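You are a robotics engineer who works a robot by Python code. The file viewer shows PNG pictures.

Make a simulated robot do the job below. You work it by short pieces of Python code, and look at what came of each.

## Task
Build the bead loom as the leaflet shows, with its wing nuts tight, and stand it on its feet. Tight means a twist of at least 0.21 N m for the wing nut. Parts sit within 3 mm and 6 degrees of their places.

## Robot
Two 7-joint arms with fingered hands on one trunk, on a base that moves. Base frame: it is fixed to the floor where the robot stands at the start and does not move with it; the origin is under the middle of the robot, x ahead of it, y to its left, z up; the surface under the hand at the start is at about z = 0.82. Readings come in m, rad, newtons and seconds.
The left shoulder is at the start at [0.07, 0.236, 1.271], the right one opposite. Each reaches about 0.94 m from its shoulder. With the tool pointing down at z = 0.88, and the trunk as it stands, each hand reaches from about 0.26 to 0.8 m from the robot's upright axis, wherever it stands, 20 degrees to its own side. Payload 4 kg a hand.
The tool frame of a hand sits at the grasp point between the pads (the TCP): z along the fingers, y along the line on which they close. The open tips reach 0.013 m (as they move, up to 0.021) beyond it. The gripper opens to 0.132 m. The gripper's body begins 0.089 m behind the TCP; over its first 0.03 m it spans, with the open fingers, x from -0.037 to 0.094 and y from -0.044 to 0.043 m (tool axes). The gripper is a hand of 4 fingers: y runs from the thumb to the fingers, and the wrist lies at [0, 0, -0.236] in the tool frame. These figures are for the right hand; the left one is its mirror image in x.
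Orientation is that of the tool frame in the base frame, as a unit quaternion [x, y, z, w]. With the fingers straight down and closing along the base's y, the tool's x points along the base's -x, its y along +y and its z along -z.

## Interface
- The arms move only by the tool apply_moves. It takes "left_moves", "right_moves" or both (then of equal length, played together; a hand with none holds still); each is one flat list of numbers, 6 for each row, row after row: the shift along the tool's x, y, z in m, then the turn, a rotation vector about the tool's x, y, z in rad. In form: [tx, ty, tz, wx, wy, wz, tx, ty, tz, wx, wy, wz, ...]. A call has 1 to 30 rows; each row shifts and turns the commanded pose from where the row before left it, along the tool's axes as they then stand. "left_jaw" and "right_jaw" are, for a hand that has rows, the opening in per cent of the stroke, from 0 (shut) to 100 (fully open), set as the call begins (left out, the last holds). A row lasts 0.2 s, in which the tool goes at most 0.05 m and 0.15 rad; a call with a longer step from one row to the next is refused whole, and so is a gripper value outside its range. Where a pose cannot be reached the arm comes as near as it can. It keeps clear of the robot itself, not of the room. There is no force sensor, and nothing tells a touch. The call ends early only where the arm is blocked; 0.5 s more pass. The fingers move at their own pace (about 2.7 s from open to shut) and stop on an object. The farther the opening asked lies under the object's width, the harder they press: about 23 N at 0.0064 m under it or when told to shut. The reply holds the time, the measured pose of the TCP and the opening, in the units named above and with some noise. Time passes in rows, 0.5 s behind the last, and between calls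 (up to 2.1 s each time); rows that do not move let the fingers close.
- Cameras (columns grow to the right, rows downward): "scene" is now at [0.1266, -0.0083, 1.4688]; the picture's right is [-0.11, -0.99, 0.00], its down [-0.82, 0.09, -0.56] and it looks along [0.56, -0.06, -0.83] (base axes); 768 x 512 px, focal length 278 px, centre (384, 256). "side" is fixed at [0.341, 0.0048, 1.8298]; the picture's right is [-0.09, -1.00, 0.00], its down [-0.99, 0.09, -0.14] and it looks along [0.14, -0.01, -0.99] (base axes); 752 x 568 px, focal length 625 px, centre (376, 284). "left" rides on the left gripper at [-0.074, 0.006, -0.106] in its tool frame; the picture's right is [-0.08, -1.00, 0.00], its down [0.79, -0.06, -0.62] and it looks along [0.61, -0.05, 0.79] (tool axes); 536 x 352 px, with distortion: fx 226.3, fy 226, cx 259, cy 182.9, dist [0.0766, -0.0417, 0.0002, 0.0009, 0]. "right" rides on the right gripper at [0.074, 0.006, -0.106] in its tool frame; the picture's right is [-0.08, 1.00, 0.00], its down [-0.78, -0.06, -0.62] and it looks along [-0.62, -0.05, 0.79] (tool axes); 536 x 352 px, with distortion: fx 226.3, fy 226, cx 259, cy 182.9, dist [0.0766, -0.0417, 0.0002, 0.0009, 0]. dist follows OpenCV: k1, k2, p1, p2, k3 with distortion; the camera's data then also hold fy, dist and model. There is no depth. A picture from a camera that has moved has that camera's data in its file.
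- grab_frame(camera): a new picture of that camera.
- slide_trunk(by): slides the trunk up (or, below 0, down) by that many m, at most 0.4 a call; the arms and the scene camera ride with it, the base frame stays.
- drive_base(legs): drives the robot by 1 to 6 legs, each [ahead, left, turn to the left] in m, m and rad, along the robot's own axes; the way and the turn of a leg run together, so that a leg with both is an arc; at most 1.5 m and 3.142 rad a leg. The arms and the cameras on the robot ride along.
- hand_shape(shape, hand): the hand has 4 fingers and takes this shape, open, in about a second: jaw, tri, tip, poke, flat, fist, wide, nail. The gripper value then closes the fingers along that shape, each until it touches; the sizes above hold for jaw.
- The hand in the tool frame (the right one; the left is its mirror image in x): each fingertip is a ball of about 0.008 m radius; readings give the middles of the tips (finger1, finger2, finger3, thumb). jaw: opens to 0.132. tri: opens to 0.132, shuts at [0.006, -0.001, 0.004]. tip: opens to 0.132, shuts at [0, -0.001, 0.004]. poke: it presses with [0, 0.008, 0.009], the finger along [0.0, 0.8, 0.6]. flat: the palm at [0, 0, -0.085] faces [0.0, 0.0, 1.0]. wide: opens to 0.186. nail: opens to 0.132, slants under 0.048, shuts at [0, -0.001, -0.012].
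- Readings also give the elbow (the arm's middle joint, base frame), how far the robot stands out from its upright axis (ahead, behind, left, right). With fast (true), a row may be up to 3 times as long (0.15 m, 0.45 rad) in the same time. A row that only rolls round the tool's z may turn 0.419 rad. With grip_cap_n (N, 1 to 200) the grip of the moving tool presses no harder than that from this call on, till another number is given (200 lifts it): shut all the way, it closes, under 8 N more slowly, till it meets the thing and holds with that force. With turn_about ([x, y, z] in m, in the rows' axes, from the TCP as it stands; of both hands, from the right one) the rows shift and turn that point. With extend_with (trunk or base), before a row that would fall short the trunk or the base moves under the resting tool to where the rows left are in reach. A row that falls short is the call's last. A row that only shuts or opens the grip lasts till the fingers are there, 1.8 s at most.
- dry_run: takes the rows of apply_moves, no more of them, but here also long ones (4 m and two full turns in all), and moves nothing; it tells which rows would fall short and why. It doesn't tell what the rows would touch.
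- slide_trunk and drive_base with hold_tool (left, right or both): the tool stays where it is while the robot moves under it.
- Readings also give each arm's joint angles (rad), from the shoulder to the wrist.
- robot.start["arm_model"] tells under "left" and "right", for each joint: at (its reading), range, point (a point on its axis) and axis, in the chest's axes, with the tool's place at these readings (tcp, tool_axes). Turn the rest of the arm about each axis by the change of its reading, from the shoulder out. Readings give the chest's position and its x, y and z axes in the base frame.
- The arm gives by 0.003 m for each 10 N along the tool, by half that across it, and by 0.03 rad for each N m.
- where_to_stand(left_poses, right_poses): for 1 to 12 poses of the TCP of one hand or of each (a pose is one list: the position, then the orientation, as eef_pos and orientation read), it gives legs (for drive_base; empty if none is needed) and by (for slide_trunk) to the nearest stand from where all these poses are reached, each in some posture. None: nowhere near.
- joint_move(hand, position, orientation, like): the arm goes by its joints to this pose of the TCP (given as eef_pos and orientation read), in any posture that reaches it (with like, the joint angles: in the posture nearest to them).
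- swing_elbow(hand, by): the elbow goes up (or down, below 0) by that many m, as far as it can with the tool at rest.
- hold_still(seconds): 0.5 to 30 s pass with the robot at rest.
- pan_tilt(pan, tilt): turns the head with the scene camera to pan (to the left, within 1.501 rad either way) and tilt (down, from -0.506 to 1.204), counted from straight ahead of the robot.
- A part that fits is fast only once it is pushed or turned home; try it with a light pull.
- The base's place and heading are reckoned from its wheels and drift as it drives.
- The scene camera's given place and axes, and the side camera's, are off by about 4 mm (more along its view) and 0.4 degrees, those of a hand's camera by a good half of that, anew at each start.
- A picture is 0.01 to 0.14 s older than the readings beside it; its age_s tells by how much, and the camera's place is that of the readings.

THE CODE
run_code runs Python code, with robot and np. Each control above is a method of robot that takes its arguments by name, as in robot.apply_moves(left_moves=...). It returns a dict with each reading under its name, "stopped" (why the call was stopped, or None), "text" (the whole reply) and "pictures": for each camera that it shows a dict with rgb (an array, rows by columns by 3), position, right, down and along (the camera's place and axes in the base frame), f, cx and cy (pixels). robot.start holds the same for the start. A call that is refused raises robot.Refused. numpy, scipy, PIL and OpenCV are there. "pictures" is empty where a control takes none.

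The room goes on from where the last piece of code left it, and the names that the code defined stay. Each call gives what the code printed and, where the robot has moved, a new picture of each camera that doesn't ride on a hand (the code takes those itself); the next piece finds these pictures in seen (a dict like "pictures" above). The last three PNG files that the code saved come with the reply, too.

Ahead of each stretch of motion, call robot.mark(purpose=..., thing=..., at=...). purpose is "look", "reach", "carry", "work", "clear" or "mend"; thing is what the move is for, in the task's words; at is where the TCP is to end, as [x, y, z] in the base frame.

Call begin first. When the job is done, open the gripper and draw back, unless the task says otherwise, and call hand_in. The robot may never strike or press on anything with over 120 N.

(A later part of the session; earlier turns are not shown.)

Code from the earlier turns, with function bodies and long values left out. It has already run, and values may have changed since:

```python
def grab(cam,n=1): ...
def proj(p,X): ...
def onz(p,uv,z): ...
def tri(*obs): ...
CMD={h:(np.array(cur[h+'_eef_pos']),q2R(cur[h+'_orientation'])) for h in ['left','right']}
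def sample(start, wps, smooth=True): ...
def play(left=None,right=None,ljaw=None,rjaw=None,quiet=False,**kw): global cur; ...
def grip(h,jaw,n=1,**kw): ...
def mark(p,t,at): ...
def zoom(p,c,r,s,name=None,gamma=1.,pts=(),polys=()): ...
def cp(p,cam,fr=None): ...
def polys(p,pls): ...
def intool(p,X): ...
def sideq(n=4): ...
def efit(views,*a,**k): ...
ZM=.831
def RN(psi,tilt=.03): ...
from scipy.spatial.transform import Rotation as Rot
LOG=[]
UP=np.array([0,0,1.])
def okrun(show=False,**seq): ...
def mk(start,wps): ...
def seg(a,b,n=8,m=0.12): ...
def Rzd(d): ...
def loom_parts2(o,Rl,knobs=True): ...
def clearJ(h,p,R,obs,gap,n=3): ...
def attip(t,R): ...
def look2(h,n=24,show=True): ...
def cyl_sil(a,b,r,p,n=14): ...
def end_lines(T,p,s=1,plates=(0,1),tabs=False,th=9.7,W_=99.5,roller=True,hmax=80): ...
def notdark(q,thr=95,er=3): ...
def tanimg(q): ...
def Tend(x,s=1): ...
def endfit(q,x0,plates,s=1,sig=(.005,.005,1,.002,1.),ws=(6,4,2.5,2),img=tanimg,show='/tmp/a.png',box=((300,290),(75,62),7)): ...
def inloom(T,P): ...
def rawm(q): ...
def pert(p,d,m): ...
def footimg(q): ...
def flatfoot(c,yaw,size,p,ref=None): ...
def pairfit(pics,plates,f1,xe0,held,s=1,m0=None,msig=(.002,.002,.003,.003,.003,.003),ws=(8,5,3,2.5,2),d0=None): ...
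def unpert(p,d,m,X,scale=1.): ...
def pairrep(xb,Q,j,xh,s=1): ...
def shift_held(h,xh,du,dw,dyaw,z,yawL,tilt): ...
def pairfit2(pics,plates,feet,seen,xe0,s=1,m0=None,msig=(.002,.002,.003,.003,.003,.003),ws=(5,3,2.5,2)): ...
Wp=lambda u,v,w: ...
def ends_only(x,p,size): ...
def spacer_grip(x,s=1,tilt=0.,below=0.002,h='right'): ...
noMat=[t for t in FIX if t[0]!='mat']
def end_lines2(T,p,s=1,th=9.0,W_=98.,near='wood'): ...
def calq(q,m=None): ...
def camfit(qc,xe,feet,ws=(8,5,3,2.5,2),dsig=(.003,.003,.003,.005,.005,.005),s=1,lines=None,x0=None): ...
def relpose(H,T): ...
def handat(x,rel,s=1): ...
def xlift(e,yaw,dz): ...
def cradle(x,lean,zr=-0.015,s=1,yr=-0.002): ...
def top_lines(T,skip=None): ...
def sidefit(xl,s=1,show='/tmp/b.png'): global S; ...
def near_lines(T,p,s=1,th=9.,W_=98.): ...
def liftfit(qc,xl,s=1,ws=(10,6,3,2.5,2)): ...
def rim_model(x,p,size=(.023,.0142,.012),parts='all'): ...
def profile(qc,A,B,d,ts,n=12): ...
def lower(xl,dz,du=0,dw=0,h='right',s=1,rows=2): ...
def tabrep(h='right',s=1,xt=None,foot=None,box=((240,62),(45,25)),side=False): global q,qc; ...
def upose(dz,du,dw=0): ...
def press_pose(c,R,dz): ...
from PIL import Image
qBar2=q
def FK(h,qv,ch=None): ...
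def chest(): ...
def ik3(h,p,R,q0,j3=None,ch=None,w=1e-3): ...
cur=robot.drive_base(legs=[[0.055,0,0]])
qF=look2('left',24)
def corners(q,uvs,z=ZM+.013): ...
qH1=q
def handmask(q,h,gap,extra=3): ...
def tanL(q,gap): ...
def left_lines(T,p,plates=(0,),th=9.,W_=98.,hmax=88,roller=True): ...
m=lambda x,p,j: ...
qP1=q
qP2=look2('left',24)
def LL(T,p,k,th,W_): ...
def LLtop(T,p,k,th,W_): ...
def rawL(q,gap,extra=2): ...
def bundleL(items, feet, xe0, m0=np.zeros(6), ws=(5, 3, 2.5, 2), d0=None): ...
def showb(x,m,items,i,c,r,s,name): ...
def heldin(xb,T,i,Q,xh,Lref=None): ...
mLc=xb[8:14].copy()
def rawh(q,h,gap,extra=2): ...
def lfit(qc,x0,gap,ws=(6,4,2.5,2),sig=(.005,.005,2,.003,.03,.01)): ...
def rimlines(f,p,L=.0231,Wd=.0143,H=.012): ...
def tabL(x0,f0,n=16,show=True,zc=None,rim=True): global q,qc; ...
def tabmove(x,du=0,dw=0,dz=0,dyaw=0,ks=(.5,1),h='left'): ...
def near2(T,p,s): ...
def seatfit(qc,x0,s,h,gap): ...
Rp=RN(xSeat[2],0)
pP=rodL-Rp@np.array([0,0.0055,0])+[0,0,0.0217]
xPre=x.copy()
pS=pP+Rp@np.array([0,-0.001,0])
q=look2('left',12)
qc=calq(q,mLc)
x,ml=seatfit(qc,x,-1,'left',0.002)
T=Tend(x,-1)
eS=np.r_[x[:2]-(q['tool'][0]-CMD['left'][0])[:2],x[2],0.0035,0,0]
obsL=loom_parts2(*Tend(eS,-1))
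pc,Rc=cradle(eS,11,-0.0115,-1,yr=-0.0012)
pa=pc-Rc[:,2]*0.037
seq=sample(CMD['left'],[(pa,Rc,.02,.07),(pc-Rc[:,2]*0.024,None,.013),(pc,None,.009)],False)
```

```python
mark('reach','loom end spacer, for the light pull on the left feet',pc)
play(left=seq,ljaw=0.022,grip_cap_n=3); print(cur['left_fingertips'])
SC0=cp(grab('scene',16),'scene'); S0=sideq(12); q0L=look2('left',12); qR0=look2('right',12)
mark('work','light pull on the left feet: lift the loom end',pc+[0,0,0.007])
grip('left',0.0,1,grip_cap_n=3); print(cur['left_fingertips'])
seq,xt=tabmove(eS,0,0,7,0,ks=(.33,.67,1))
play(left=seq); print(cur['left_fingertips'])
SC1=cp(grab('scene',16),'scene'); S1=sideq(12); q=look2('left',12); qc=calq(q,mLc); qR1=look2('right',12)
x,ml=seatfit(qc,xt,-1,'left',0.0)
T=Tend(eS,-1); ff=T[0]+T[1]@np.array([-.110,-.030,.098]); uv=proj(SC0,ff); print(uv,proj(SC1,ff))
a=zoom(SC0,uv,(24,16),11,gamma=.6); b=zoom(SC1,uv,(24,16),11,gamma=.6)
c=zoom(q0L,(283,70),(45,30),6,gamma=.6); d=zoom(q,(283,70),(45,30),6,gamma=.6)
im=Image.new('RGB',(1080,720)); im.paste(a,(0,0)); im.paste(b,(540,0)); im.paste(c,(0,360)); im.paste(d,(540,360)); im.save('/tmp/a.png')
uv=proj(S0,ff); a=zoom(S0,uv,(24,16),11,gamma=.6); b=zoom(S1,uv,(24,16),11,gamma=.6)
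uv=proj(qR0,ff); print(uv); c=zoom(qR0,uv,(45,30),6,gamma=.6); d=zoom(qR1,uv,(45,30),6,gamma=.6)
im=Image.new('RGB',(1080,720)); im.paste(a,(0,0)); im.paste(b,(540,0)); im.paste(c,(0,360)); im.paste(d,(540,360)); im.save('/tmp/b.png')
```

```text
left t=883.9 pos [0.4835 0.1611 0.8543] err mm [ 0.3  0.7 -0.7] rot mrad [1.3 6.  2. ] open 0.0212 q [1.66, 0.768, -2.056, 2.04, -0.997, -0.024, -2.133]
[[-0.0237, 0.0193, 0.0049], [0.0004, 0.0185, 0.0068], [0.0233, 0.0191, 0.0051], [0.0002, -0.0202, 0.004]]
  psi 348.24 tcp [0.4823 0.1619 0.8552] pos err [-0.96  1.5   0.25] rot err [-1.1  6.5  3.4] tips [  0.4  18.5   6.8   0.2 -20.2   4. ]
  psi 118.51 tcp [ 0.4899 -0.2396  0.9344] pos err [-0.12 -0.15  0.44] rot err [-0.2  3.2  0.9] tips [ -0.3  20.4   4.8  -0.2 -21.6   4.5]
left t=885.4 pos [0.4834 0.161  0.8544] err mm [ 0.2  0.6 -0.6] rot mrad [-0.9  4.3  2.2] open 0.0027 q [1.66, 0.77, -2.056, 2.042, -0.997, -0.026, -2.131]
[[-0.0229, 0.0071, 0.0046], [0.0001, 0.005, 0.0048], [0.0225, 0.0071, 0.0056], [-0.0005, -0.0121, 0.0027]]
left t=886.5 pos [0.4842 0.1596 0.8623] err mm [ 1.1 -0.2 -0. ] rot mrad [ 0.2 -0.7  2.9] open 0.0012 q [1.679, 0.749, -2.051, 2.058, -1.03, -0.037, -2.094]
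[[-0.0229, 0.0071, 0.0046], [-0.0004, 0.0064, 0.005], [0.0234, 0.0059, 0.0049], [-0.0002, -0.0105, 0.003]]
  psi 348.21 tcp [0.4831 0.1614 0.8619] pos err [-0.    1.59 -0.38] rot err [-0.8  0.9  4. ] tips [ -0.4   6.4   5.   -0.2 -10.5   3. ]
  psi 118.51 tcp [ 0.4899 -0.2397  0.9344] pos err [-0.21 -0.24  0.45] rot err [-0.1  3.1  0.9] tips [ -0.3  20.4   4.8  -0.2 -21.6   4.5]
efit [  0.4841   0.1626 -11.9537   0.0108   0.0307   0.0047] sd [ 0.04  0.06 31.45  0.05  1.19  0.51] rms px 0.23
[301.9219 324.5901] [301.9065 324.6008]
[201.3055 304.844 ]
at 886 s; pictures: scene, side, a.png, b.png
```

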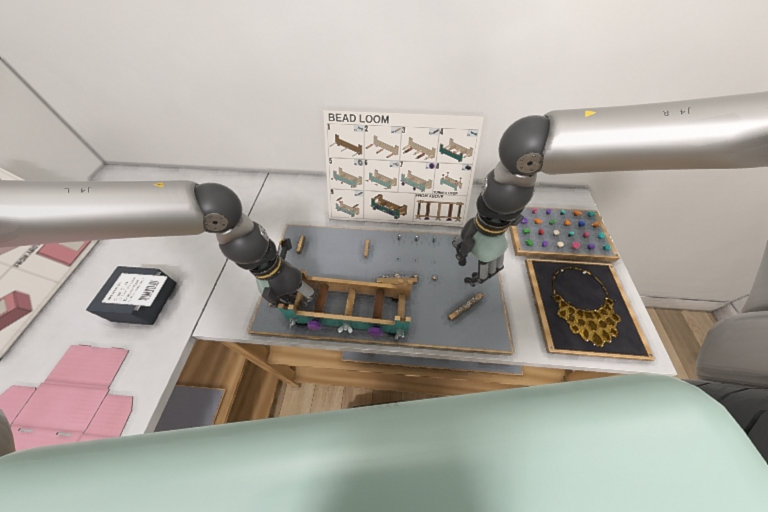

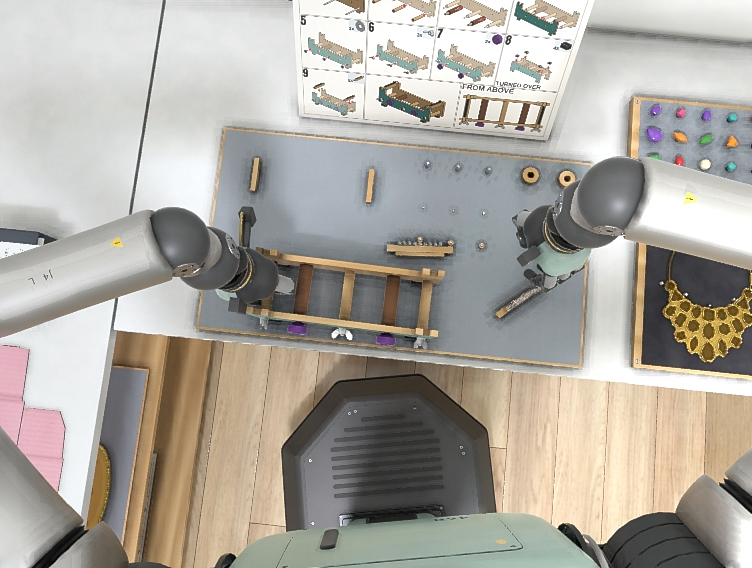

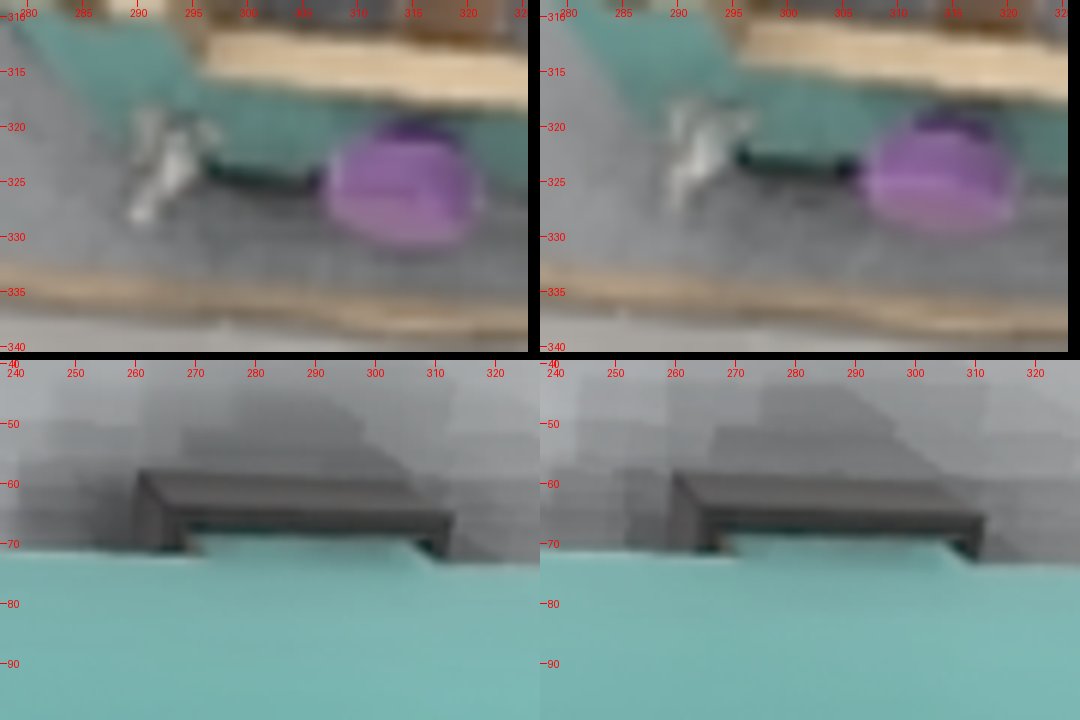

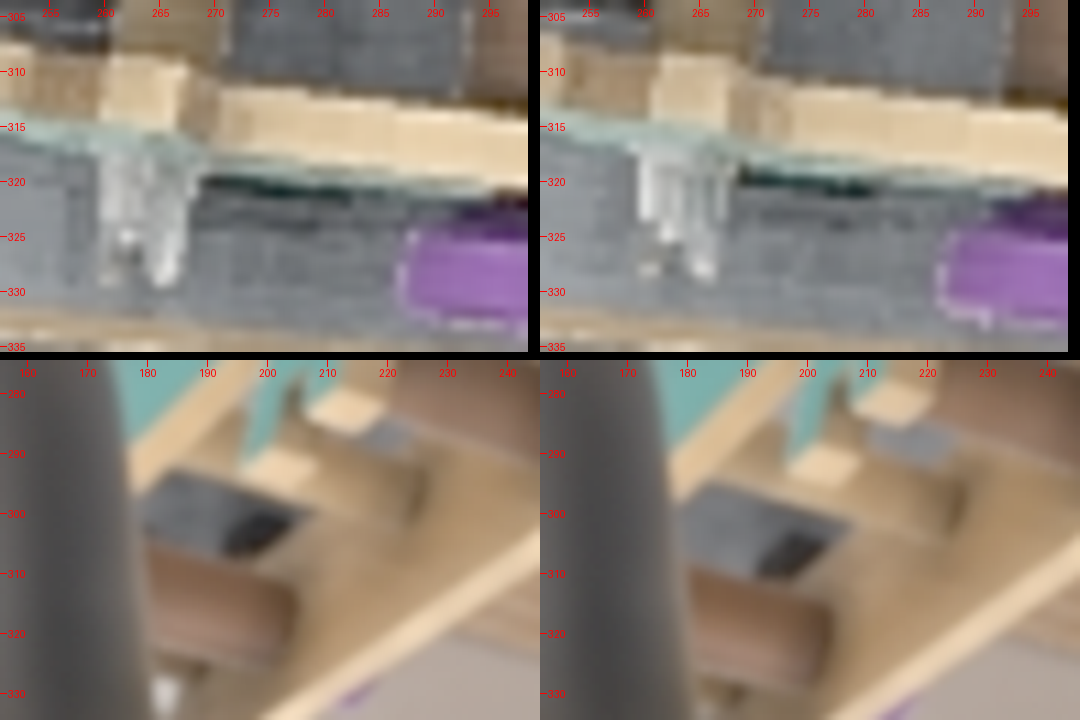

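```python
mark('carry','set the loom end down on its feet',pc)
play(left=[((CMD['left'][0]+pc)/2,Rc),(pc-[0,0,0.0008],Rc)])
wait=(np.array([0.555,0.115,0.965]),RN(-8,0))
seq2=mk(CMD['left'],[(pc-Rc[:,2]*0.04,None,.012),(pc-Rc[:,2]*0.085,None,.025),(np.array([0.51,0.155,0.962]),RN(-10,-.1),.03),(wait[0],wait[1],.03)])
print([clearJ('left',p,R,obsL+noMat,.022,1)[0][:2] for p,R in seq2]); assert okrun(left=seq2)
mark('clear','let go of the loom',wait[0])
grip('left',0.022,1); print(cur['left_fingertips'])
play(left=seq2)
qW=look2('left',24); Image.fromarray(qW['rgb']).resize((1072,704),Image.BICUBIC).save('/tmp/a.png')
qR=look2('right',24); Image.fromarray(qR['rgb']).resize((1072,704),Image.BICUBIC).save('/tmp/b.png')
```

```text
left t=887.2 pos [0.4848 0.1608 0.8548] err mm [1.6 0.4 0.6] rot mrad [ 2.4 -2.1  2.8] open 0.0011 q [1.674, 0.763, -2.075, 2.046, -0.986, -0.03, -2.124]
[(3.6, 'spacer0'), (3.5, 'spacer0'), (7.8, 'spacer0'), (9.7, 'teal'), (11.4, 'teal post'), (11.2, 'wood post'), (10.1, 'wood post'), (18.5, 'wood post'), (22.3, 'wood post'), (24.0, 'wood post'), (25.3, 'wood post'), (25.9, 'wood post')]
left t=888.6 pos [0.484  0.1604 0.8551] err mm [ 0.8 -0.   0.9] rot mrad [ 2.4 -2.1  2.8] open 0.0216 q [1.672, 0.761, -2.075, 2.044, -0.984, -0.031, -2.126]
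[[-0.0229, 0.0193, 0.0052], [0.0001, 0.0182, 0.0048], [0.0229, 0.019, 0.0053], [-0.0001, -0.0199, 0.0044]]
left t=891.3 pos [0.5546 0.1146 0.9652] err mm [-0.4 -0.4  0.2] rot mrad [-1.6  6.1 -0.4] open 0.0219 q [1.881, 0.459, -1.96, 1.85, -1.257, 0.204, -1.916]
  psi 351.85 tcp [0.5549 0.1143 0.9659] pos err [-0.07 -0.73  0.93] rot err [-0.3  7.7 -2.6] tips [  0.1  18.2   4.8  -0.1 -19.9   4.4]
  psi 118.51 tcp [ 0.4897 -0.24    0.9343] pos err [-0.39 -0.52  0.35] rot err [0.1 2.9 1. ] tips [ -0.3  20.4   4.8  -0.2 -21.6   4.5]
at 891 s; pictures: scene, side, a.png, b.png
```

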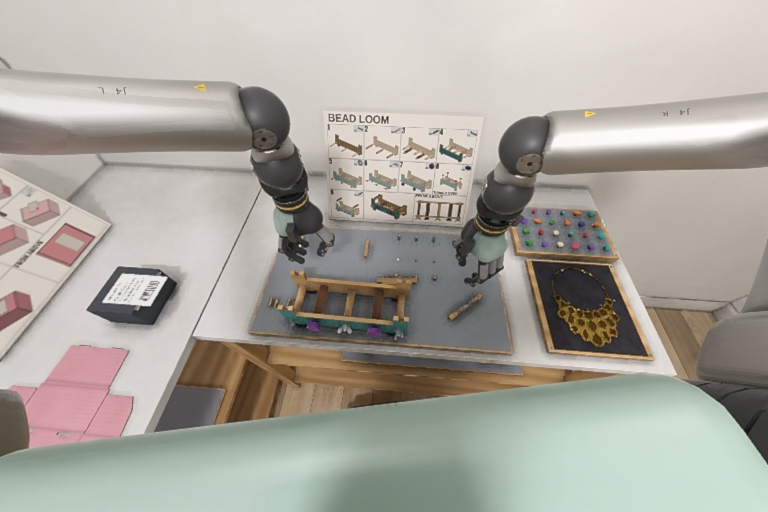

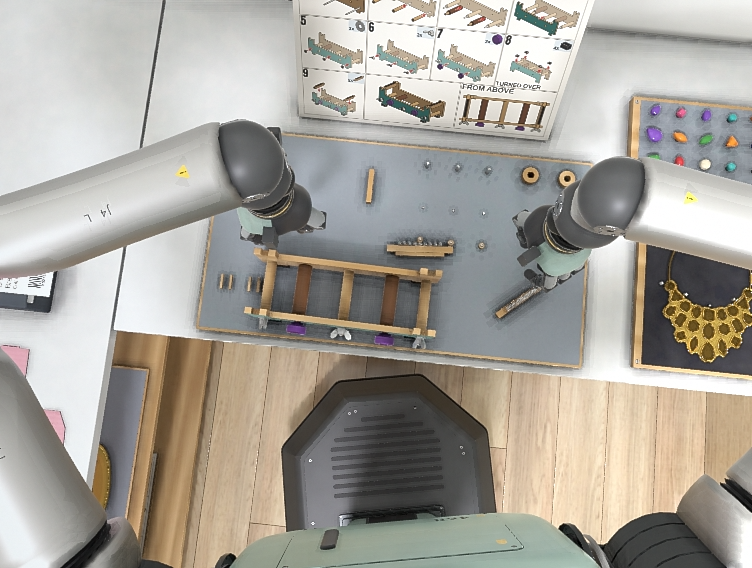

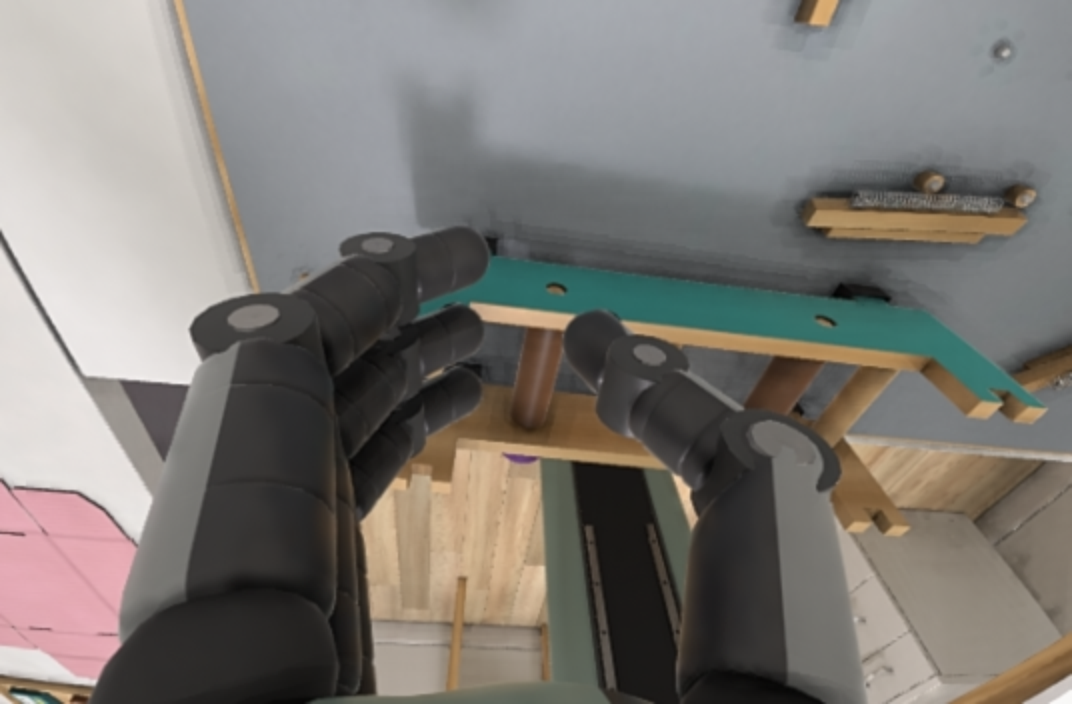

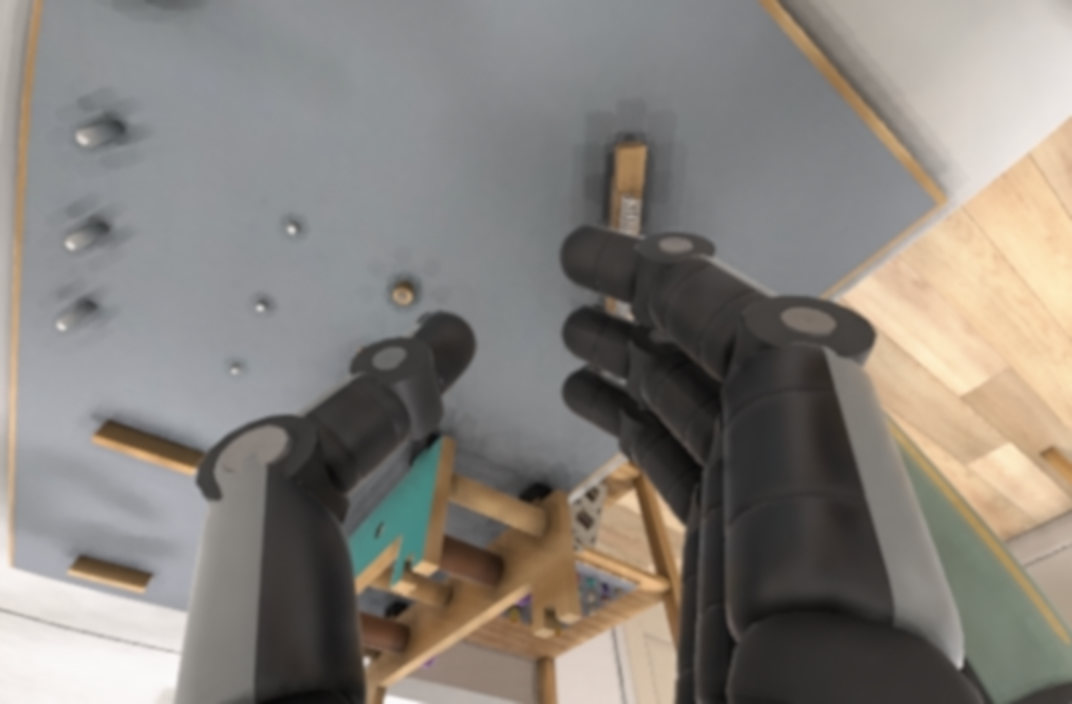

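```python
S=sideq(24)
a=zoom(qW,(458,105),(68,28),8,gamma=.8); b=zoom(S,(421,246),(45,18),12,gamma=.8)
im=Image.new('RGB',(1088,448+432)); im.paste(a,(0,0)); im.paste(b,(0,448)); im.save('/tmp/a.png')
a=zoom(qBar2,(256,100),(30,72),6,gamma=.8); b=zoom(S,(522,298),(32,26),11,gamma=.8)
im=Image.new('RGB',(360+704,864)); im.paste(a,(0,0)); im.paste(b,(360,0)); im.save('/tmp/b.png')
zoom(S,(405,100),(115,32),5,'/tmp/c.png')
```

```text
at 891 s; pictures: a.png, b.png, c.png
```

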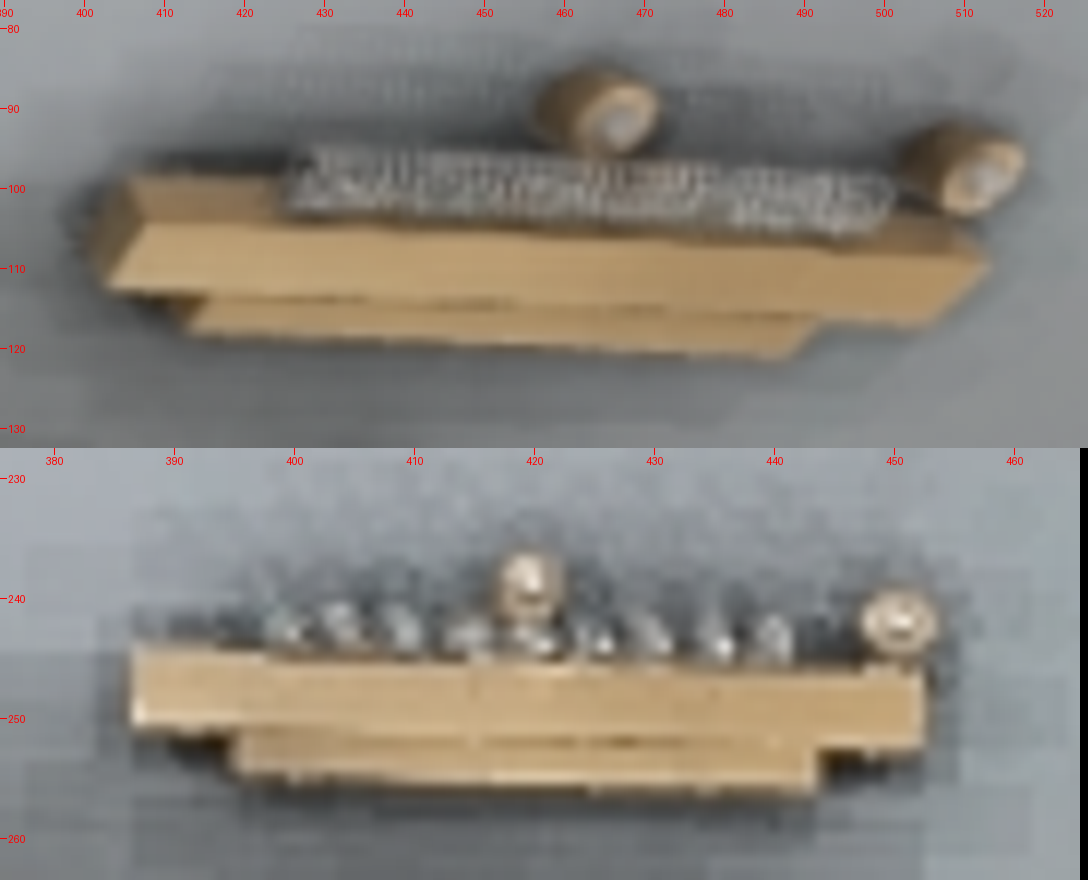

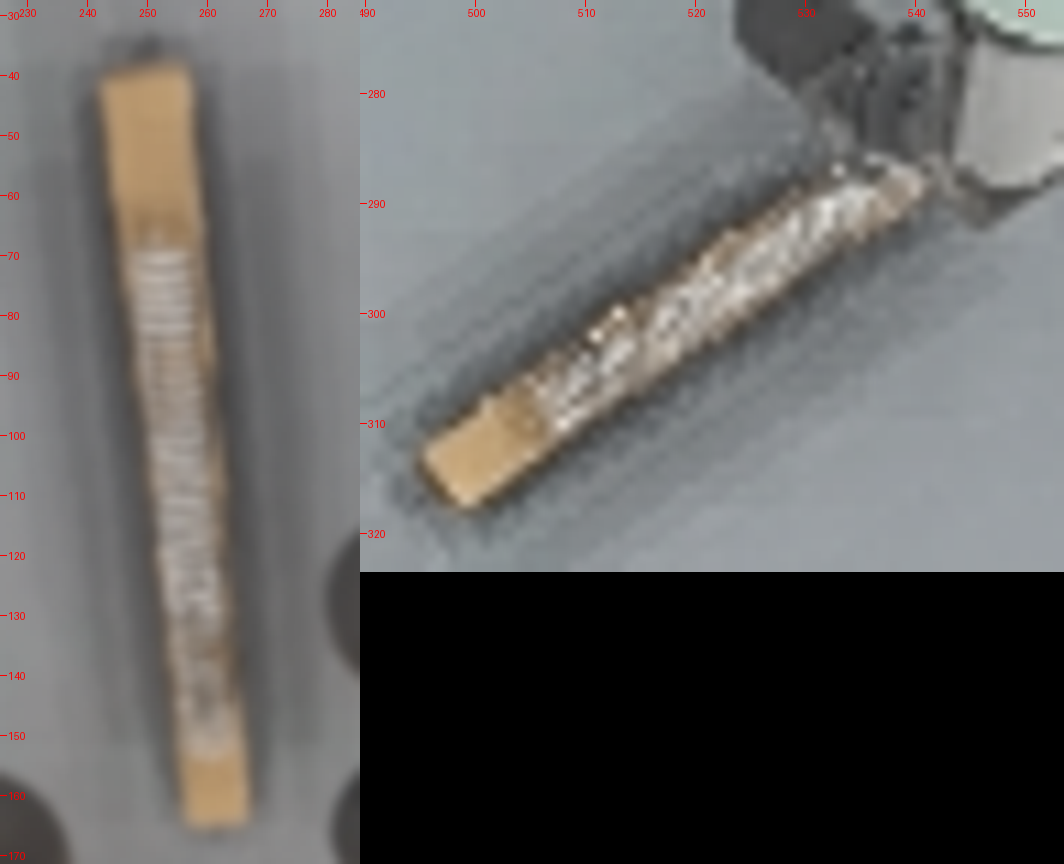

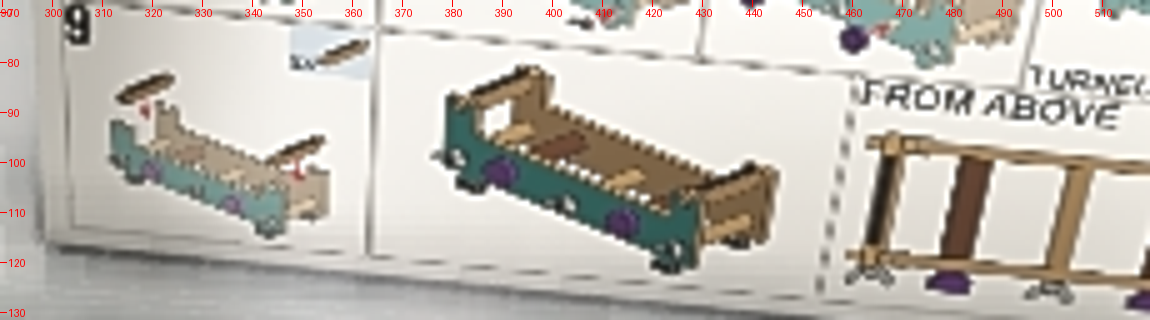

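```python
qWc=calq(qW,mLc)
P={}
for nm,a,b in [('Ls',(407.5,104.5),(386.5,244.2)),('Lb',(403,112.3),(386.5,250.6)),('Rs',(513,109),(452.3,246.5)),('Rb',(506,117.3),(452.3,252.7)),('bL',(413,117.8),(395,254.7)),('bR',(488,121),(443.3,256.2)),('peg1',(466.5,91.7),(419.6,238.6)),('peg2',(512.7,98.5),(450.6,241.9))]:
    X,e=tri((qWc,a),(S,b)); P[nm]=X; print(nm,X.round(4),e,'| on z:',onz(qWc,a,ZM+.011).round(4),onz(S,b,ZM+.011).round(4))
print('L',np.linalg.norm(P['Ls']-P['Rs']),np.linalg.norm(P['Lb']-P['Rb']),'H',np.linalg.norm(P['Ls']-P['Lb']),np.linalg.norm(P['Rs']-P['Rb']),'belly',np.linalg.norm(P['bL']-P['bR']))
ax=(P['Ls']+P['Lb']-P['Rs']-P['Rb']); ax[2]=0; ax/=np.linalg.norm(ax); nn=np.cross(ax,UP); print(ax,nn,np.degrees(np.arctan2(ax[1],ax[0])))
c=(P['Ls']+P['Lb']+P['Rs']+P['Rb'])/4
for k in P: print(k,((P[k]-c)@ax*1e3).round(1),((P[k]-c)@nn*1e3).round(1),((P[k][2]-ZM)*1e3).round(1))
qB2c=calq(qBar2)
for nm,a,b in [('n1',(256.3,165.3),(495,313)),('n2',(267,164.7),(499,318))]:
    X,e=tri((qB2c,a),(S,b)); print(nm,X.round(4),e,onz(qB2c,a,ZM+.017).round(4),onz(S,b,ZM+.017).round(4))
print([onz(qB2c,a,ZM+.017).round(4) for a in [(242.5,43.5),(257.3,41.5)]])
for e in LOG:
    r=e[0]
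    for h in ('left','right'):
        if r.get(h+'_shape')=='tip' and r[h+'_opening']>0.045: print(h,round(r['t']),r[h+'_opening'],r[h+'_fingertips'])
```

```text
Ls [ 0.5398 -0.0271  0.8477] [array([ 0.2, -0.2]), array([-0.4,  0.5])] | on z: [ 0.5373 -0.0304  0.842 ] [ 0.5416 -0.028   0.842 ]
Lb [ 0.5307 -0.0271  0.8446] [array([-0.,  0.]), array([ 0., -0.])] | on z: [ 0.5295 -0.0287  0.842 ] [ 0.5311 -0.0271  0.842 ]
Rs [ 0.5276 -0.1328  0.8453] [array([ 0.2, -0.2]), array([-0.2,  0.4])] | on z: [ 0.5259 -0.1363  0.842 ] [ 0.5289 -0.1337  0.842 ]
Rb [ 0.5181 -0.1322  0.8437] [array([ 0.1, -0.1]), array([-0.1,  0.2])] | on z: [ 0.5172 -0.1341  0.842 ] [ 0.5187 -0.1327  0.842 ]
bL [ 0.5231 -0.0401  0.8426] [array([ 0., -0.]), array([-0.,  0.])] | on z: [ 0.5228 -0.0406  0.842 ] [ 0.5233 -0.0402  0.842 ]
bR [ 0.5141 -0.1175  0.842 ] [array([ 0., -0.]), array([-0.1,  0.1])] | on z: [ 0.514  -0.1175  0.842 ] [ 0.5142 -0.1176  0.842 ]
peg1 [ 0.5458 -0.0818  0.8414] [array([ 0.2, -0.1]), array([-0.3,  0.4])] | on z: [ 0.5459 -0.0813  0.842 ] [ 0.5463 -0.0823  0.842 ]
peg2 [ 0.5363 -0.1316  0.8404] [array([ 0.1, -0.1]), array([-0.2,  0.4])] | on z: [ 0.5368 -0.1299  0.842 ] [ 0.5366 -0.1318  0.842 ]
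L 0.10646194178422427 0.10593159288126701 H 0.009559388783926924 0.009609922625665497 belly 0.07792006628902508
[0.1166 0.9932 0.    ] [ 0.9932 -0.1166  0.    ] 83.3015516112543
Ls 53.6 4.5 16.7
Lb 52.6 -4.5 13.6
Rs -52.8 4.7 14.3
Rb -53.4 -4.7 12.7
bL 38.7 -10.5 11.6
bR -39.2 -10.4 11.0
peg1 -0.1 16.9 10.4
peg2 -50.6 13.3 9.4
n1 [ 0.416  -0.1891  0.8481] [array([0.3, 0. ]), array([-0.2, -0.4])] [ 0.4163 -0.1889  0.848 ] [ 0.4153 -0.1894  0.848 ]
n2 [ 0.4071 -0.1945  0.849 ] [array([ 0.1, -0. ]), array([-0.1, -0.2])] [ 0.4068 -0.1939  0.848 ] [ 0.4069 -0.1949  0.848 ]
[array([ 0.4657, -0.2789,  0.848 ]), array([ 0.4568, -0.2841,  0.848 ])]
Traceback (most recent call last):
  File "code483", line 14, in <module>
    r=e[0]
      ~^^^
KeyError: 0
at 891 s; pictures: none, as the robot has not moved
```

```python
cB=np.array([0.529,-0.08,0.839])
ims=[]
for Q in (qH1,qP1,qP2,qF):
    Qc=calq(Q,mLc); uv=proj(Qc,cB); print(uv); ims.append(zoom(Qc,uv,(22,32),12,gamma=.7))
im=Image.new('RGB',(528*3,768)); 
for i,a in enumerate([ims[0],ims[2],ims[3]]): im.paste(a,(528*i,0))
im.save('/tmp/a.png')
for e in LOG:
    r=e[0] if isinstance(e,tuple) else e
    for h in ('left','right'):
        if r.get(h+'_shape')=='tip' and r[h+'_opening']>0.04: print(h,round(r['t']),r[h+'_opening'],r[h+'_fingertips'])
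```

```text
[286.3778 313.118 ]
[283.87   322.5912]
[280.9153 298.6106]
[202.8644 267.4986]
left 221 0.0401 [[-0.0233, 0.1033, -0.013], [-0.0005, 0.0289, 0.0048], [0.0229, 0.1021, -0.0117], [0.0001, -0.0299, 0.0039]]
left 229 0.0406 [[-0.0233, 0.1008, -0.0107], [-0.0004, 0.0291, 0.006], [0.022, 0.1003, -0.0101], [-0.0004, -0.0299, 0.0042]]
left 237 0.0417 [[-0.0228, 0.1027, -0.0115], [0.0006, 0.0296, 0.0046], [0.0231, 0.1022, -0.0116], [0.0006, -0.0298, 0.0034]]
left 245 0.041 [[-0.0236, 0.099, -0.0095], [0.0001, 0.0289, 0.005], [0.0238, 0.1012, -0.0107], [0.0002, -0.0312, 0.0037]]
left 252 0.0441 [[-0.0231, 0.1028, -0.0123], [0.0001, 0.0297, 0.0058], [0.0229, 0.1029, -0.0115], [-0.0001, -0.0306, 0.0034]]
left 261 0.0433 [[-0.023, 0.1022, -0.0124], [-0.0002, 0.0302, 0.0049], [0.0229, 0.1007, -0.0097], [0.0001, -0.0322, 0.0028]]
left 270 0.043 [[-0.0223, 0.103, -0.0134], [0.0005, 0.0304, 0.005], [0.0224, 0.0963, -0.0071], [0.0002, -0.0313, 0.0034]]
left 279 0.0435 [[-0.0232, 0.1027, -0.0123], [-0.0006, 0.0306, 0.0051], [0.0241, 0.1028, -0.013], [0.0, -0.032, 0.0044]]
left 286 0.0439 [[-0.0229, 0.0979, -0.0079], [0.0, 0.0311, 0.0047], [0.0227, 0.102, -0.0116], [-0.0002, -0.0321, 0.0037]]
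left 287 0.0441 [[-0.0229, 0.0979, -0.0079], [0.0001, 0.0297, 0.0048], [0.0227, 0.102, -0.0116], [-0.0002, -0.0321, 0.0037]]
left 293 0.0455 [[-0.0228, 0.0997, -0.0102], [0.0008, 0.0301, 0.0047], [0.0234, 0.1035, -0.0117], [0.0002, -0.0322, 0.0028]]
left 297 0.0452 [[-0.0228, 0.0997, -0.0102], [0.0008, 0.0301, 0.0047], [0.0234, 0.1035, -0.0117], [0.0002, -0.0322, 0.0028]]
left 298 0.0442 [[-0.0228, 0.0997, -0.0102], [0.0002, 0.0278, 0.0039], [0.0234, 0.1035, -0.0117], [0.0002, -0.0322, 0.0028]]
left 302 0.0442 [[-0.0228, 0.0997, -0.0102], [-0.0012, 0.0298, 0.006], [0.0234, 0.1035, -0.0117], [0.0002, -0.0322, 0.0028]]
left 353 0.0438 [[-0.0232, 0.0956, -0.0065], [-0.0001, 0.0302, 0.0048], [0.0227, 0.1018, -0.0119], [-0.0001, -0.0315, 0.0042]]
left 358 0.0431 [[-0.0226, 0.1031, -0.0121], [-0.0004, 0.0288, 0.0053], [0.0236, 0.1004, -0.011], [0.0004, -0.0326, 0.0039]]
left 364 0.0445 [[-0.023, 0.1028, -0.0113], [0.0003, 0.0298, 0.0048], [0.023, 0.1029, -0.0126], [-0.0001, -0.0317, 0.0029]]
left 370 0.0444 [[-0.0235, 0.0985, -0.0083], [0.0001, 0.0302, 0.0047], [0.0225, 0.1026, -0.0123], [0.0007, -0.0311, 0.0036]]
left 376 0.0447 [[-0.0232, 0.1031, -0.0132], [-0.0004, 0.0303, 0.0055], [0.0228, 0.1019, -0.012], [-0.0002, -0.0326, 0.0034]]
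left 382 0.0431 [[-0.0223, 0.1026, -0.0122], [-0.0002, 0.0302, 0.006], [0.0227, 0.1032, -0.0129], [-0.0009, -0.0305, 0.0045]]
left 387 0.0414 [[-0.0228, 0.099, -0.0098], [-0.0004, 0.0287, 0.0045], [0.0225, 0.1028, -0.0125], [0.0, -0.0306, 0.0036]]
left 393 0.0441 [[-0.0223, 0.1014, -0.0109], [-0.0006, 0.0303, 0.0058], [0.0237, 0.0998, -0.0099], [-0.0011, -0.0326, 0.0027]]
left 399 0.0429 [[-0.0231, 0.1032, -0.0119], [0.0002, 0.0297, 0.0057], [0.0234, 0.098, -0.0083], [0.0001, -0.0321, 0.0042]]
left 411 0.0447 [[-0.023, 0.1016, -0.0112], [0.0001, 0.0297, 0.0048], [0.0231, 0.1006, -0.0106], [0.0, -0.0322, 0.0038]]
left 412 0.0447 [[-0.023, 0.1016, -0.0112], [0.0001, 0.0297, 0.0048], [0.0231, 0.1006, -0.0106], [0.0, -0.0322, 0.0038]]
right 463 0.0444 [[0.0231, 0.1013, -0.0111], [-0.0006, 0.0303, 0.0053], [-0.0239, 0.1009, -0.0112], [-0.0002, -0.0317, 0.0041]]
right 468 0.0446 [[0.0228, 0.1028, -0.0124], [0.0002, 0.0303, 0.0046], [-0.0232, 0.1032, -0.0127], [-0.0003, -0.0311, 0.0021]]
right 474 0.0432 [[0.0229, 0.1019, -0.0115], [-0.0002, 0.0298, 0.0043], [-0.0233, 0.1033, -0.0127], [0.0001, -0.0311, 0.0036]]
right 480 0.0446 [[0.0237, 0.1024, -0.0119], [0.0003, 0.0302, 0.0051], [-0.0238, 0.1033, -0.0122], [-0.0003, -0.0305, 0.003]]
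right 486 0.0434 [[0.0231, 0.1023, -0.0127], [-0.0002, 0.0299, 0.0051], [-0.0228, 0.1016, -0.0124], [-0.0004, -0.0306, 0.0038]]
right 492 0.0435 [[0.0228, 0.0994, -0.0089], [-0.0006, 0.0298, 0.0047], [-0.0232, 0.1012, -0.0133], [0.0, -0.0317, 0.0042]]
right 498 0.0427 [[0.0234, 0.103, -0.012], [-0.0002, 0.0296, 0.0051], [-0.023, 0.1041, -0.0117], [0.0, -0.0308, 0.0044]]
right 504 0.0441 [[0.0223, 0.0991, -0.0088], [-0.0004, 0.0297, 0.0051], [-0.0244, 0.1022, -0.0125], [0.0005, -0.0321, 0.0036]]
right 509 0.0432 [[0.023, 0.1018, -0.0116], [0.0001, 0.0296, 0.005], [-0.0237, 0.1006, -0.0097], [0.0001, -0.0317, 0.0042]]
right 519 0.0497 [[0.0229, 0.1019, -0.0121], [0.0002, 0.033, 0.0064], [-0.0234, 0.1031, -0.0132], [-0.0003, -0.0351, 0.0037]]
right 522 0.0447 [[0.0227, 0.1034, -0.0121], [-0.0003, 0.0311, 0.0059], [-0.0237, 0.1017, -0.0109], [-0.0003, -0.0331, 0.0039]]
right 529 0.0432 [[0.0227, 0.1017, -0.0117], [-0.0006, 0.0299, 0.005], [-0.0229, 0.0994, -0.0099], [-0.0002, -0.0326, 0.0036]]
right 546 0.0434 [[0.0234, 0.1028, -0.0133], [-0.0007, 0.0299, 0.0055], [-0.0232, 0.1014, -0.0121], [-0.0005, -0.0309, 0.0038]]
right 552 0.0424 [[0.0234, 0.1014, -0.0115], [-0.0002, 0.0302, 0.0066], [-0.0229, 0.1007, -0.0092], [-0.0002, -0.0319, 0.0037]]
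left 559 0.0436 [[-0.0227, 0.1023, -0.0126], [-0.0001, 0.0302, 0.006], [0.0233, 0.1031, -0.0122], [-0.0003, -0.0323, 0.0037]]
right 559 0.0468 [[0.0232, 0.0965, -0.007], [0.0, 0.0316, 0.0049], [-0.0224, 0.1032, -0.0135], [0.0002, -0.033, 0.005]]
right 560 0.0468 [[0.0231, 0.1025, -0.0119], [0.0, 0.0316, 0.0049], [-0.0224, 0.1032, -0.0135], [0.0002, -0.033, 0.005]]
right 565 0.0462 [[0.0229, 0.1032, -0.0118], [0.0008, 0.0309, 0.0056], [-0.0236, 0.1031, -0.0133], [0.0008, -0.0335, 0.0041]]
right 568 0.0428 [[0.0229, 0.1032, -0.0118], [0.0004, 0.0277, 0.0055], [-0.0231, 0.1009, -0.011], [-0.0002, -0.0309, 0.0038]]
left 588 0.0426 [[-0.0231, 0.1003, -0.0099], [0.0012, 0.0298, 0.0059], [0.023, 0.1039, -0.0114], [0.0002, -0.0311, 0.0028]]
left 589 0.0401 [[-0.0231, 0.1003, -0.0099], [0.0003, 0.028, 0.004], [0.0226, 0.1031, -0.013], [0.0004, -0.0289, 0.0023]]
left 646 0.045 [[-0.0242, 0.1022, -0.0105], [-0.0004, 0.0315, 0.0052], [0.024, 0.102, -0.0115], [0.0008, -0.0313, 0.0046]]
right 646 0.0446 [[0.0225, 0.1011, -0.0109], [0.0, 0.03, 0.0061], [-0.0227, 0.1034, -0.0125], [-0.0009, -0.0332, 0.0037]]
left 647 0.0424 [[-0.0232, 0.1011, -0.0106], [0.0001, 0.0289, 0.0045], [0.0228, 0.1031, -0.0131], [-0.0003, -0.031, 0.0042]]
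right 647 0.0418 [[0.0226, 0.102, -0.012], [0.0, 0.0287, 0.0048], [-0.023, 0.101, -0.0112], [0.0001, -0.0316, 0.0027]]
left 655 0.0419 [[-0.0225, 0.102, -0.0119], [0.0005, 0.03, 0.0062], [0.0232, 0.1017, -0.0113], [0.0003, -0.0314, 0.004]]
right 655 0.0423 [[0.0227, 0.1018, -0.0115], [-0.0001, 0.0293, 0.0036], [-0.0232, 0.102, -0.0118], [-0.0007, -0.031, 0.0036]]
left 656 0.0419 [[-0.0225, 0.102, -0.0119], [0.0005, 0.03, 0.0062], [0.023, 0.1006, -0.0106], [0.0003, -0.0314, 0.004]]
right 656 0.0425 [[0.0227, 0.1018, -0.0115], [-0.0001, 0.0293, 0.0036], [-0.0232, 0.102, -0.0118], [-0.0007, -0.031, 0.0036]]
at 891 s; pictures: a.png
```

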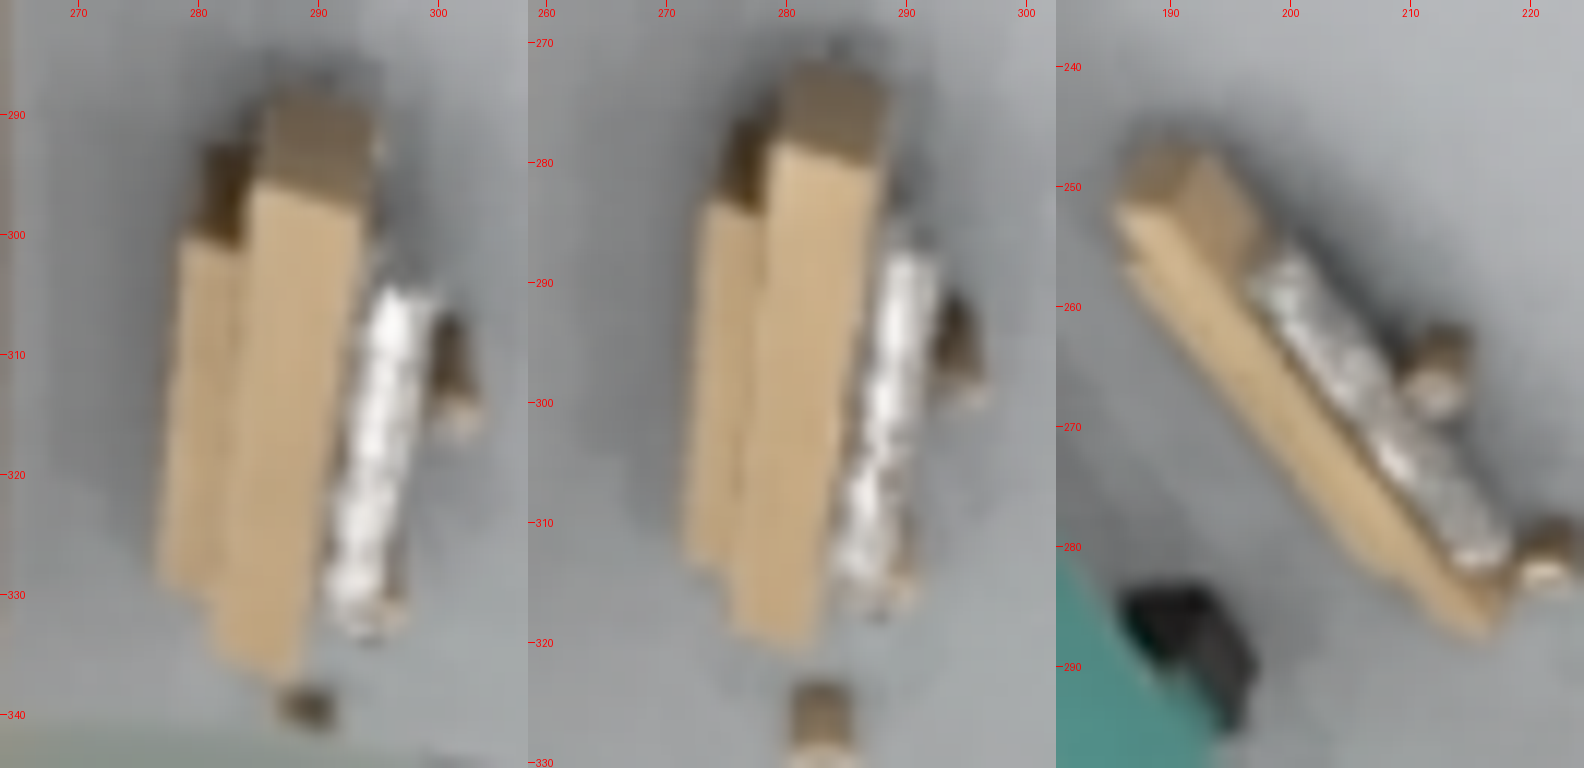

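```python
def barR(yaw,pitch,roll):
    """axes: a (along), s (across the width), n (spring side); roll 0 = upright"""
    return Rzd(yaw)@Rot.from_euler('y',pitch).as_matrix()@Rot.from_euler('x',roll,degrees=True).as_matrix()
def box_edges(c,R,hs,p,c0,R0,hs0,sil=True,skip=lambda a,b:False,n=(16,4,4)):
    e=R0.T@(p['position']-c0); out=[]
    for k in range(3):
        i,j=[a for a in range(3) if a!=k]
        for si in (1,-1):
            for sj in (1,-1):
                v1,v2=(si*e[i]>hs0[i]),(sj*e[j]>hs0[j])
                if (v1!=v2) or (not sil and v1 and v2):
                    a=np.zeros(3); a[i]=si*hs[i]; a[j]=sj*hs[j]; b=a.copy(); a[k]=-hs[k]; b[k]=hs[k]
                    a0=np.zeros(3); a0[i]=si; a0[j]=sj
                    if not skip(k,a0): out.append((k,a0,c+R@a,c+R@b))
    return out
def bar_lines(x,p,x0,size=None):
    """x: centre of the 10x10 beam, yaw, pitch, roll, [L,W,H,Lb,Hb,Wb]"""
    sz=np.array(x[6:12] if size is None else size); sz0=np.array(x0[6:12] if size is None else size)
    R=barR(*x[3:6]); R0=barR(*x0[3:6]); c=np.array(x[:3]); c0=np.array(x0[:3]); out=[]
    for k,a0,A,B in box_edges(c,R,sz[:3]/2,p,c0,R0,sz0[:3]/2,sil=False):
        if k==0:
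            e=R0.T@(p['position']-c0)
            if a0[2]<0 or (a0[2]>0 and a0[1]*e[1]<0): out+=[seg(A,A+(B-A)*.11,3,.25),seg(B,B+(A-B)*.11,3,.25)]
            else: out.append(seg(A,B,20,.03))
        else: out.append(seg(A,B,4,.2))
    cb=c-R[:,2]*(sz[2]+sz[4])/2; cb0=c0-R0[:,2]*(sz0[2]+sz0[4])/2; e=R0.T@(p['position']-c0)
    if abs(e[1])>0.35*e[2]:
        for k,a0,A,B in box_edges(cb,R,np.array([sz[3],sz[5],sz[4]])/2,p,cb0,R0,np.array([sz0[3],sz0[5],sz0[4]])/2,sil=False):
            if a0[1]*e[1]>0 and a0[2]<=0: out.append(seg(A,B,14 if k==0 else 3,.05 if k==0 else .25))
    return out
def woodimg(q,mask=None):
    p=dict(q); g=q['rgb'].astype(float); p['img']=np.dstack([(g[...,0]-g[...,2])*4,g[...,0]*1.2]); 
    if mask is not None: p['mask']=mask
    return p
views=[calq(Q,mLc) for Q in (qH1,qP1,qP2,qW,qF)]+[S]
x0=np.r_[.5286,-.0795,.8405,83.3,0,75,.106,.010,.010,.078,.006,.0095]
n=len(views)-1
def mB(x,p,j):
    L=bar_lines(x,p,x0)
    return L if j==n else [a+x[12+3*j:15+3*j] for a in L]
xB1=efit([woodimg(v) for v in views],mB,np.r_[x0,np.zeros(3*n)],np.r_[.003,.003,.003,1,.03,15,.001,.0005,.0005,.001,.001,.001,np.tile([.001,.001,.001],n)],ws=(3,2.5,2,1.5,1.5))
ims=[zoom(views[0],proj(views[0],cB),(22,32),10,gamma=.7,polys=polys(views[0],mB(xB1,views[0],0))),zoom(views[2],proj(views[2],cB),(22,32),10,gamma=.7,polys=polys(views[2],mB(xB1,views[2],2)))]
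im=Image.new('RGB',(1088,640+448)); im.paste(ims[0],(0,0)); im.paste(ims[1],(440,0)); im.paste(zoom(views[3],(458,105),(68,28),8,gamma=.8,polys=polys(views[3],mB(xB1,views[3],3))),(0,640)); im.save('/tmp/a.png')
```

```text
efit [ 0.5305 -0.0804  0.84   83.3381 -0.0006 75.5061  0.1063  0.0092  0.0099  0.0786  0.006   0.0091 -0.0004  0.0009  0.001  -0.0003  0.0002 -0.0001 -0.0008
  0.0009 -0.0011 -0.0017 -0.0018 -0.0021 -0.     -0.0003  0.0004] sd [  0.16   0.14   0.66  45.22   1.62 504.76   0.26   0.12   0.08   0.3    0.09   0.25   0.17   1.04   0.71   0.17   0.84   0.65   0.17   1.02   0.74   0.35
   0.49   0.78   0.61   0.62   0.7 ] rms px 0.19
at 891 s; pictures: a.png
```

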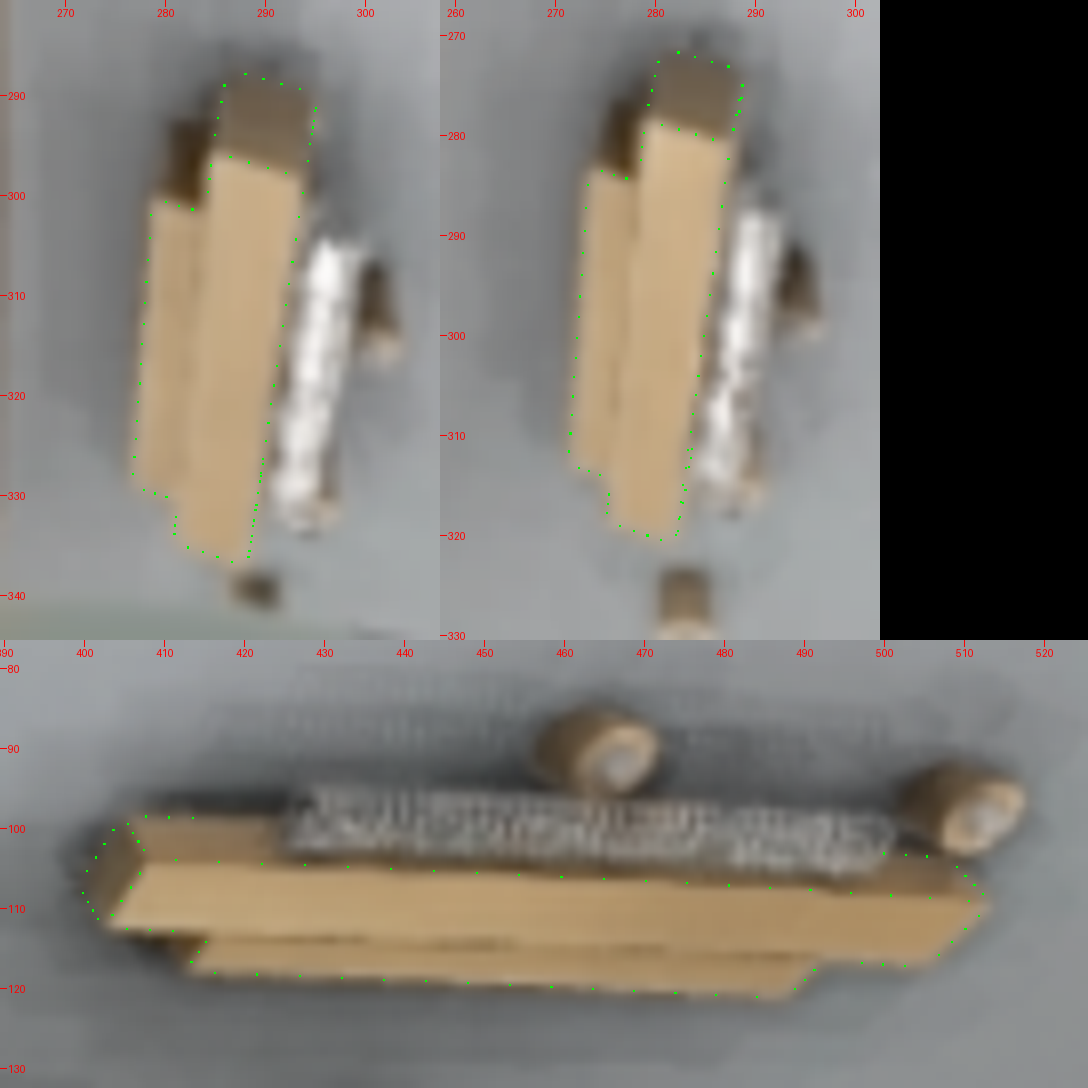

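```python
BS=np.array([.106,.010,.010,.0786,.006,.0095])
qRc=calq(qR); v2=[qB2c,qRc,S]
x0=np.r_[.4365,-.2370,.843,-61.3,0,0]
def mB2(x,p,j):
    L=bar_lines(x,p,x0,BS); return L if j==2 else [a+x[6+3*j:9+3*j] for a in L]
V=[woodimg(qB2c,handmask(qB2c,'right',.024)),woodimg(qRc,handmask(qRc,'right',.024)),woodimg(S,lambda e:(e[:,0]<530)*1.)]
xB2=efit(V,mB2,np.r_[x0,np.zeros(6)],np.r_[.004,.004,.0005,2,.003,1,np.tile([.001,.001,.001],2)],ws=(4,3,2,1.5,1.5))
a=zoom(qB2c,(256,100),(30,72),6,gamma=.8,polys=polys(qB2c,mB2(xB2,qB2c,0))); b=zoom(S,(522,298),(32,26),11,gamma=.8,polys=polys(S,mB2(xB2,S,2)))
im=Image.new('RGB',(360+704,864)); im.paste(a,(0,0)); im.paste(b,(360,0)); im.save('/tmp/a.png')
m_=lambda x,p,j:top_lines(Tend(np.r_[x,.0035,0,0],-1))
xs=efit([S],m_,eS[:3],(.005,.005,2),ws=(4,2.5,1.5,1.2)); T=Tend(np.r_[xs,.0035,0,0],-1)
NR=T[0]+T[1]@np.array([.1234,.055,.04975]); NL=T[0]+T[1]@np.array([-.1234,.055,.04975]); print(NR,NL,xs)
```

```text
efit [  0.4377  -0.2384   0.843  -60.8522   0.0017  -0.1169  -0.0018   0.0024  -0.0033  -0.0003   0.0031   0.0007] sd [  0.19   0.33   0.49  79.23   3.63 593.27   0.22   0.36   0.71   0.45   0.38   1.24] rms px 0.35
efit [  0.4855   0.1633 -11.9476] sd [ 0.1   0.11 37.33] rms px 0.29
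[ 0.4347 -0.0767  0.9215] [0.4858 0.1647 0.9215] [  0.4855   0.1633 -11.9476]
at 891 s; pictures: a.png
```

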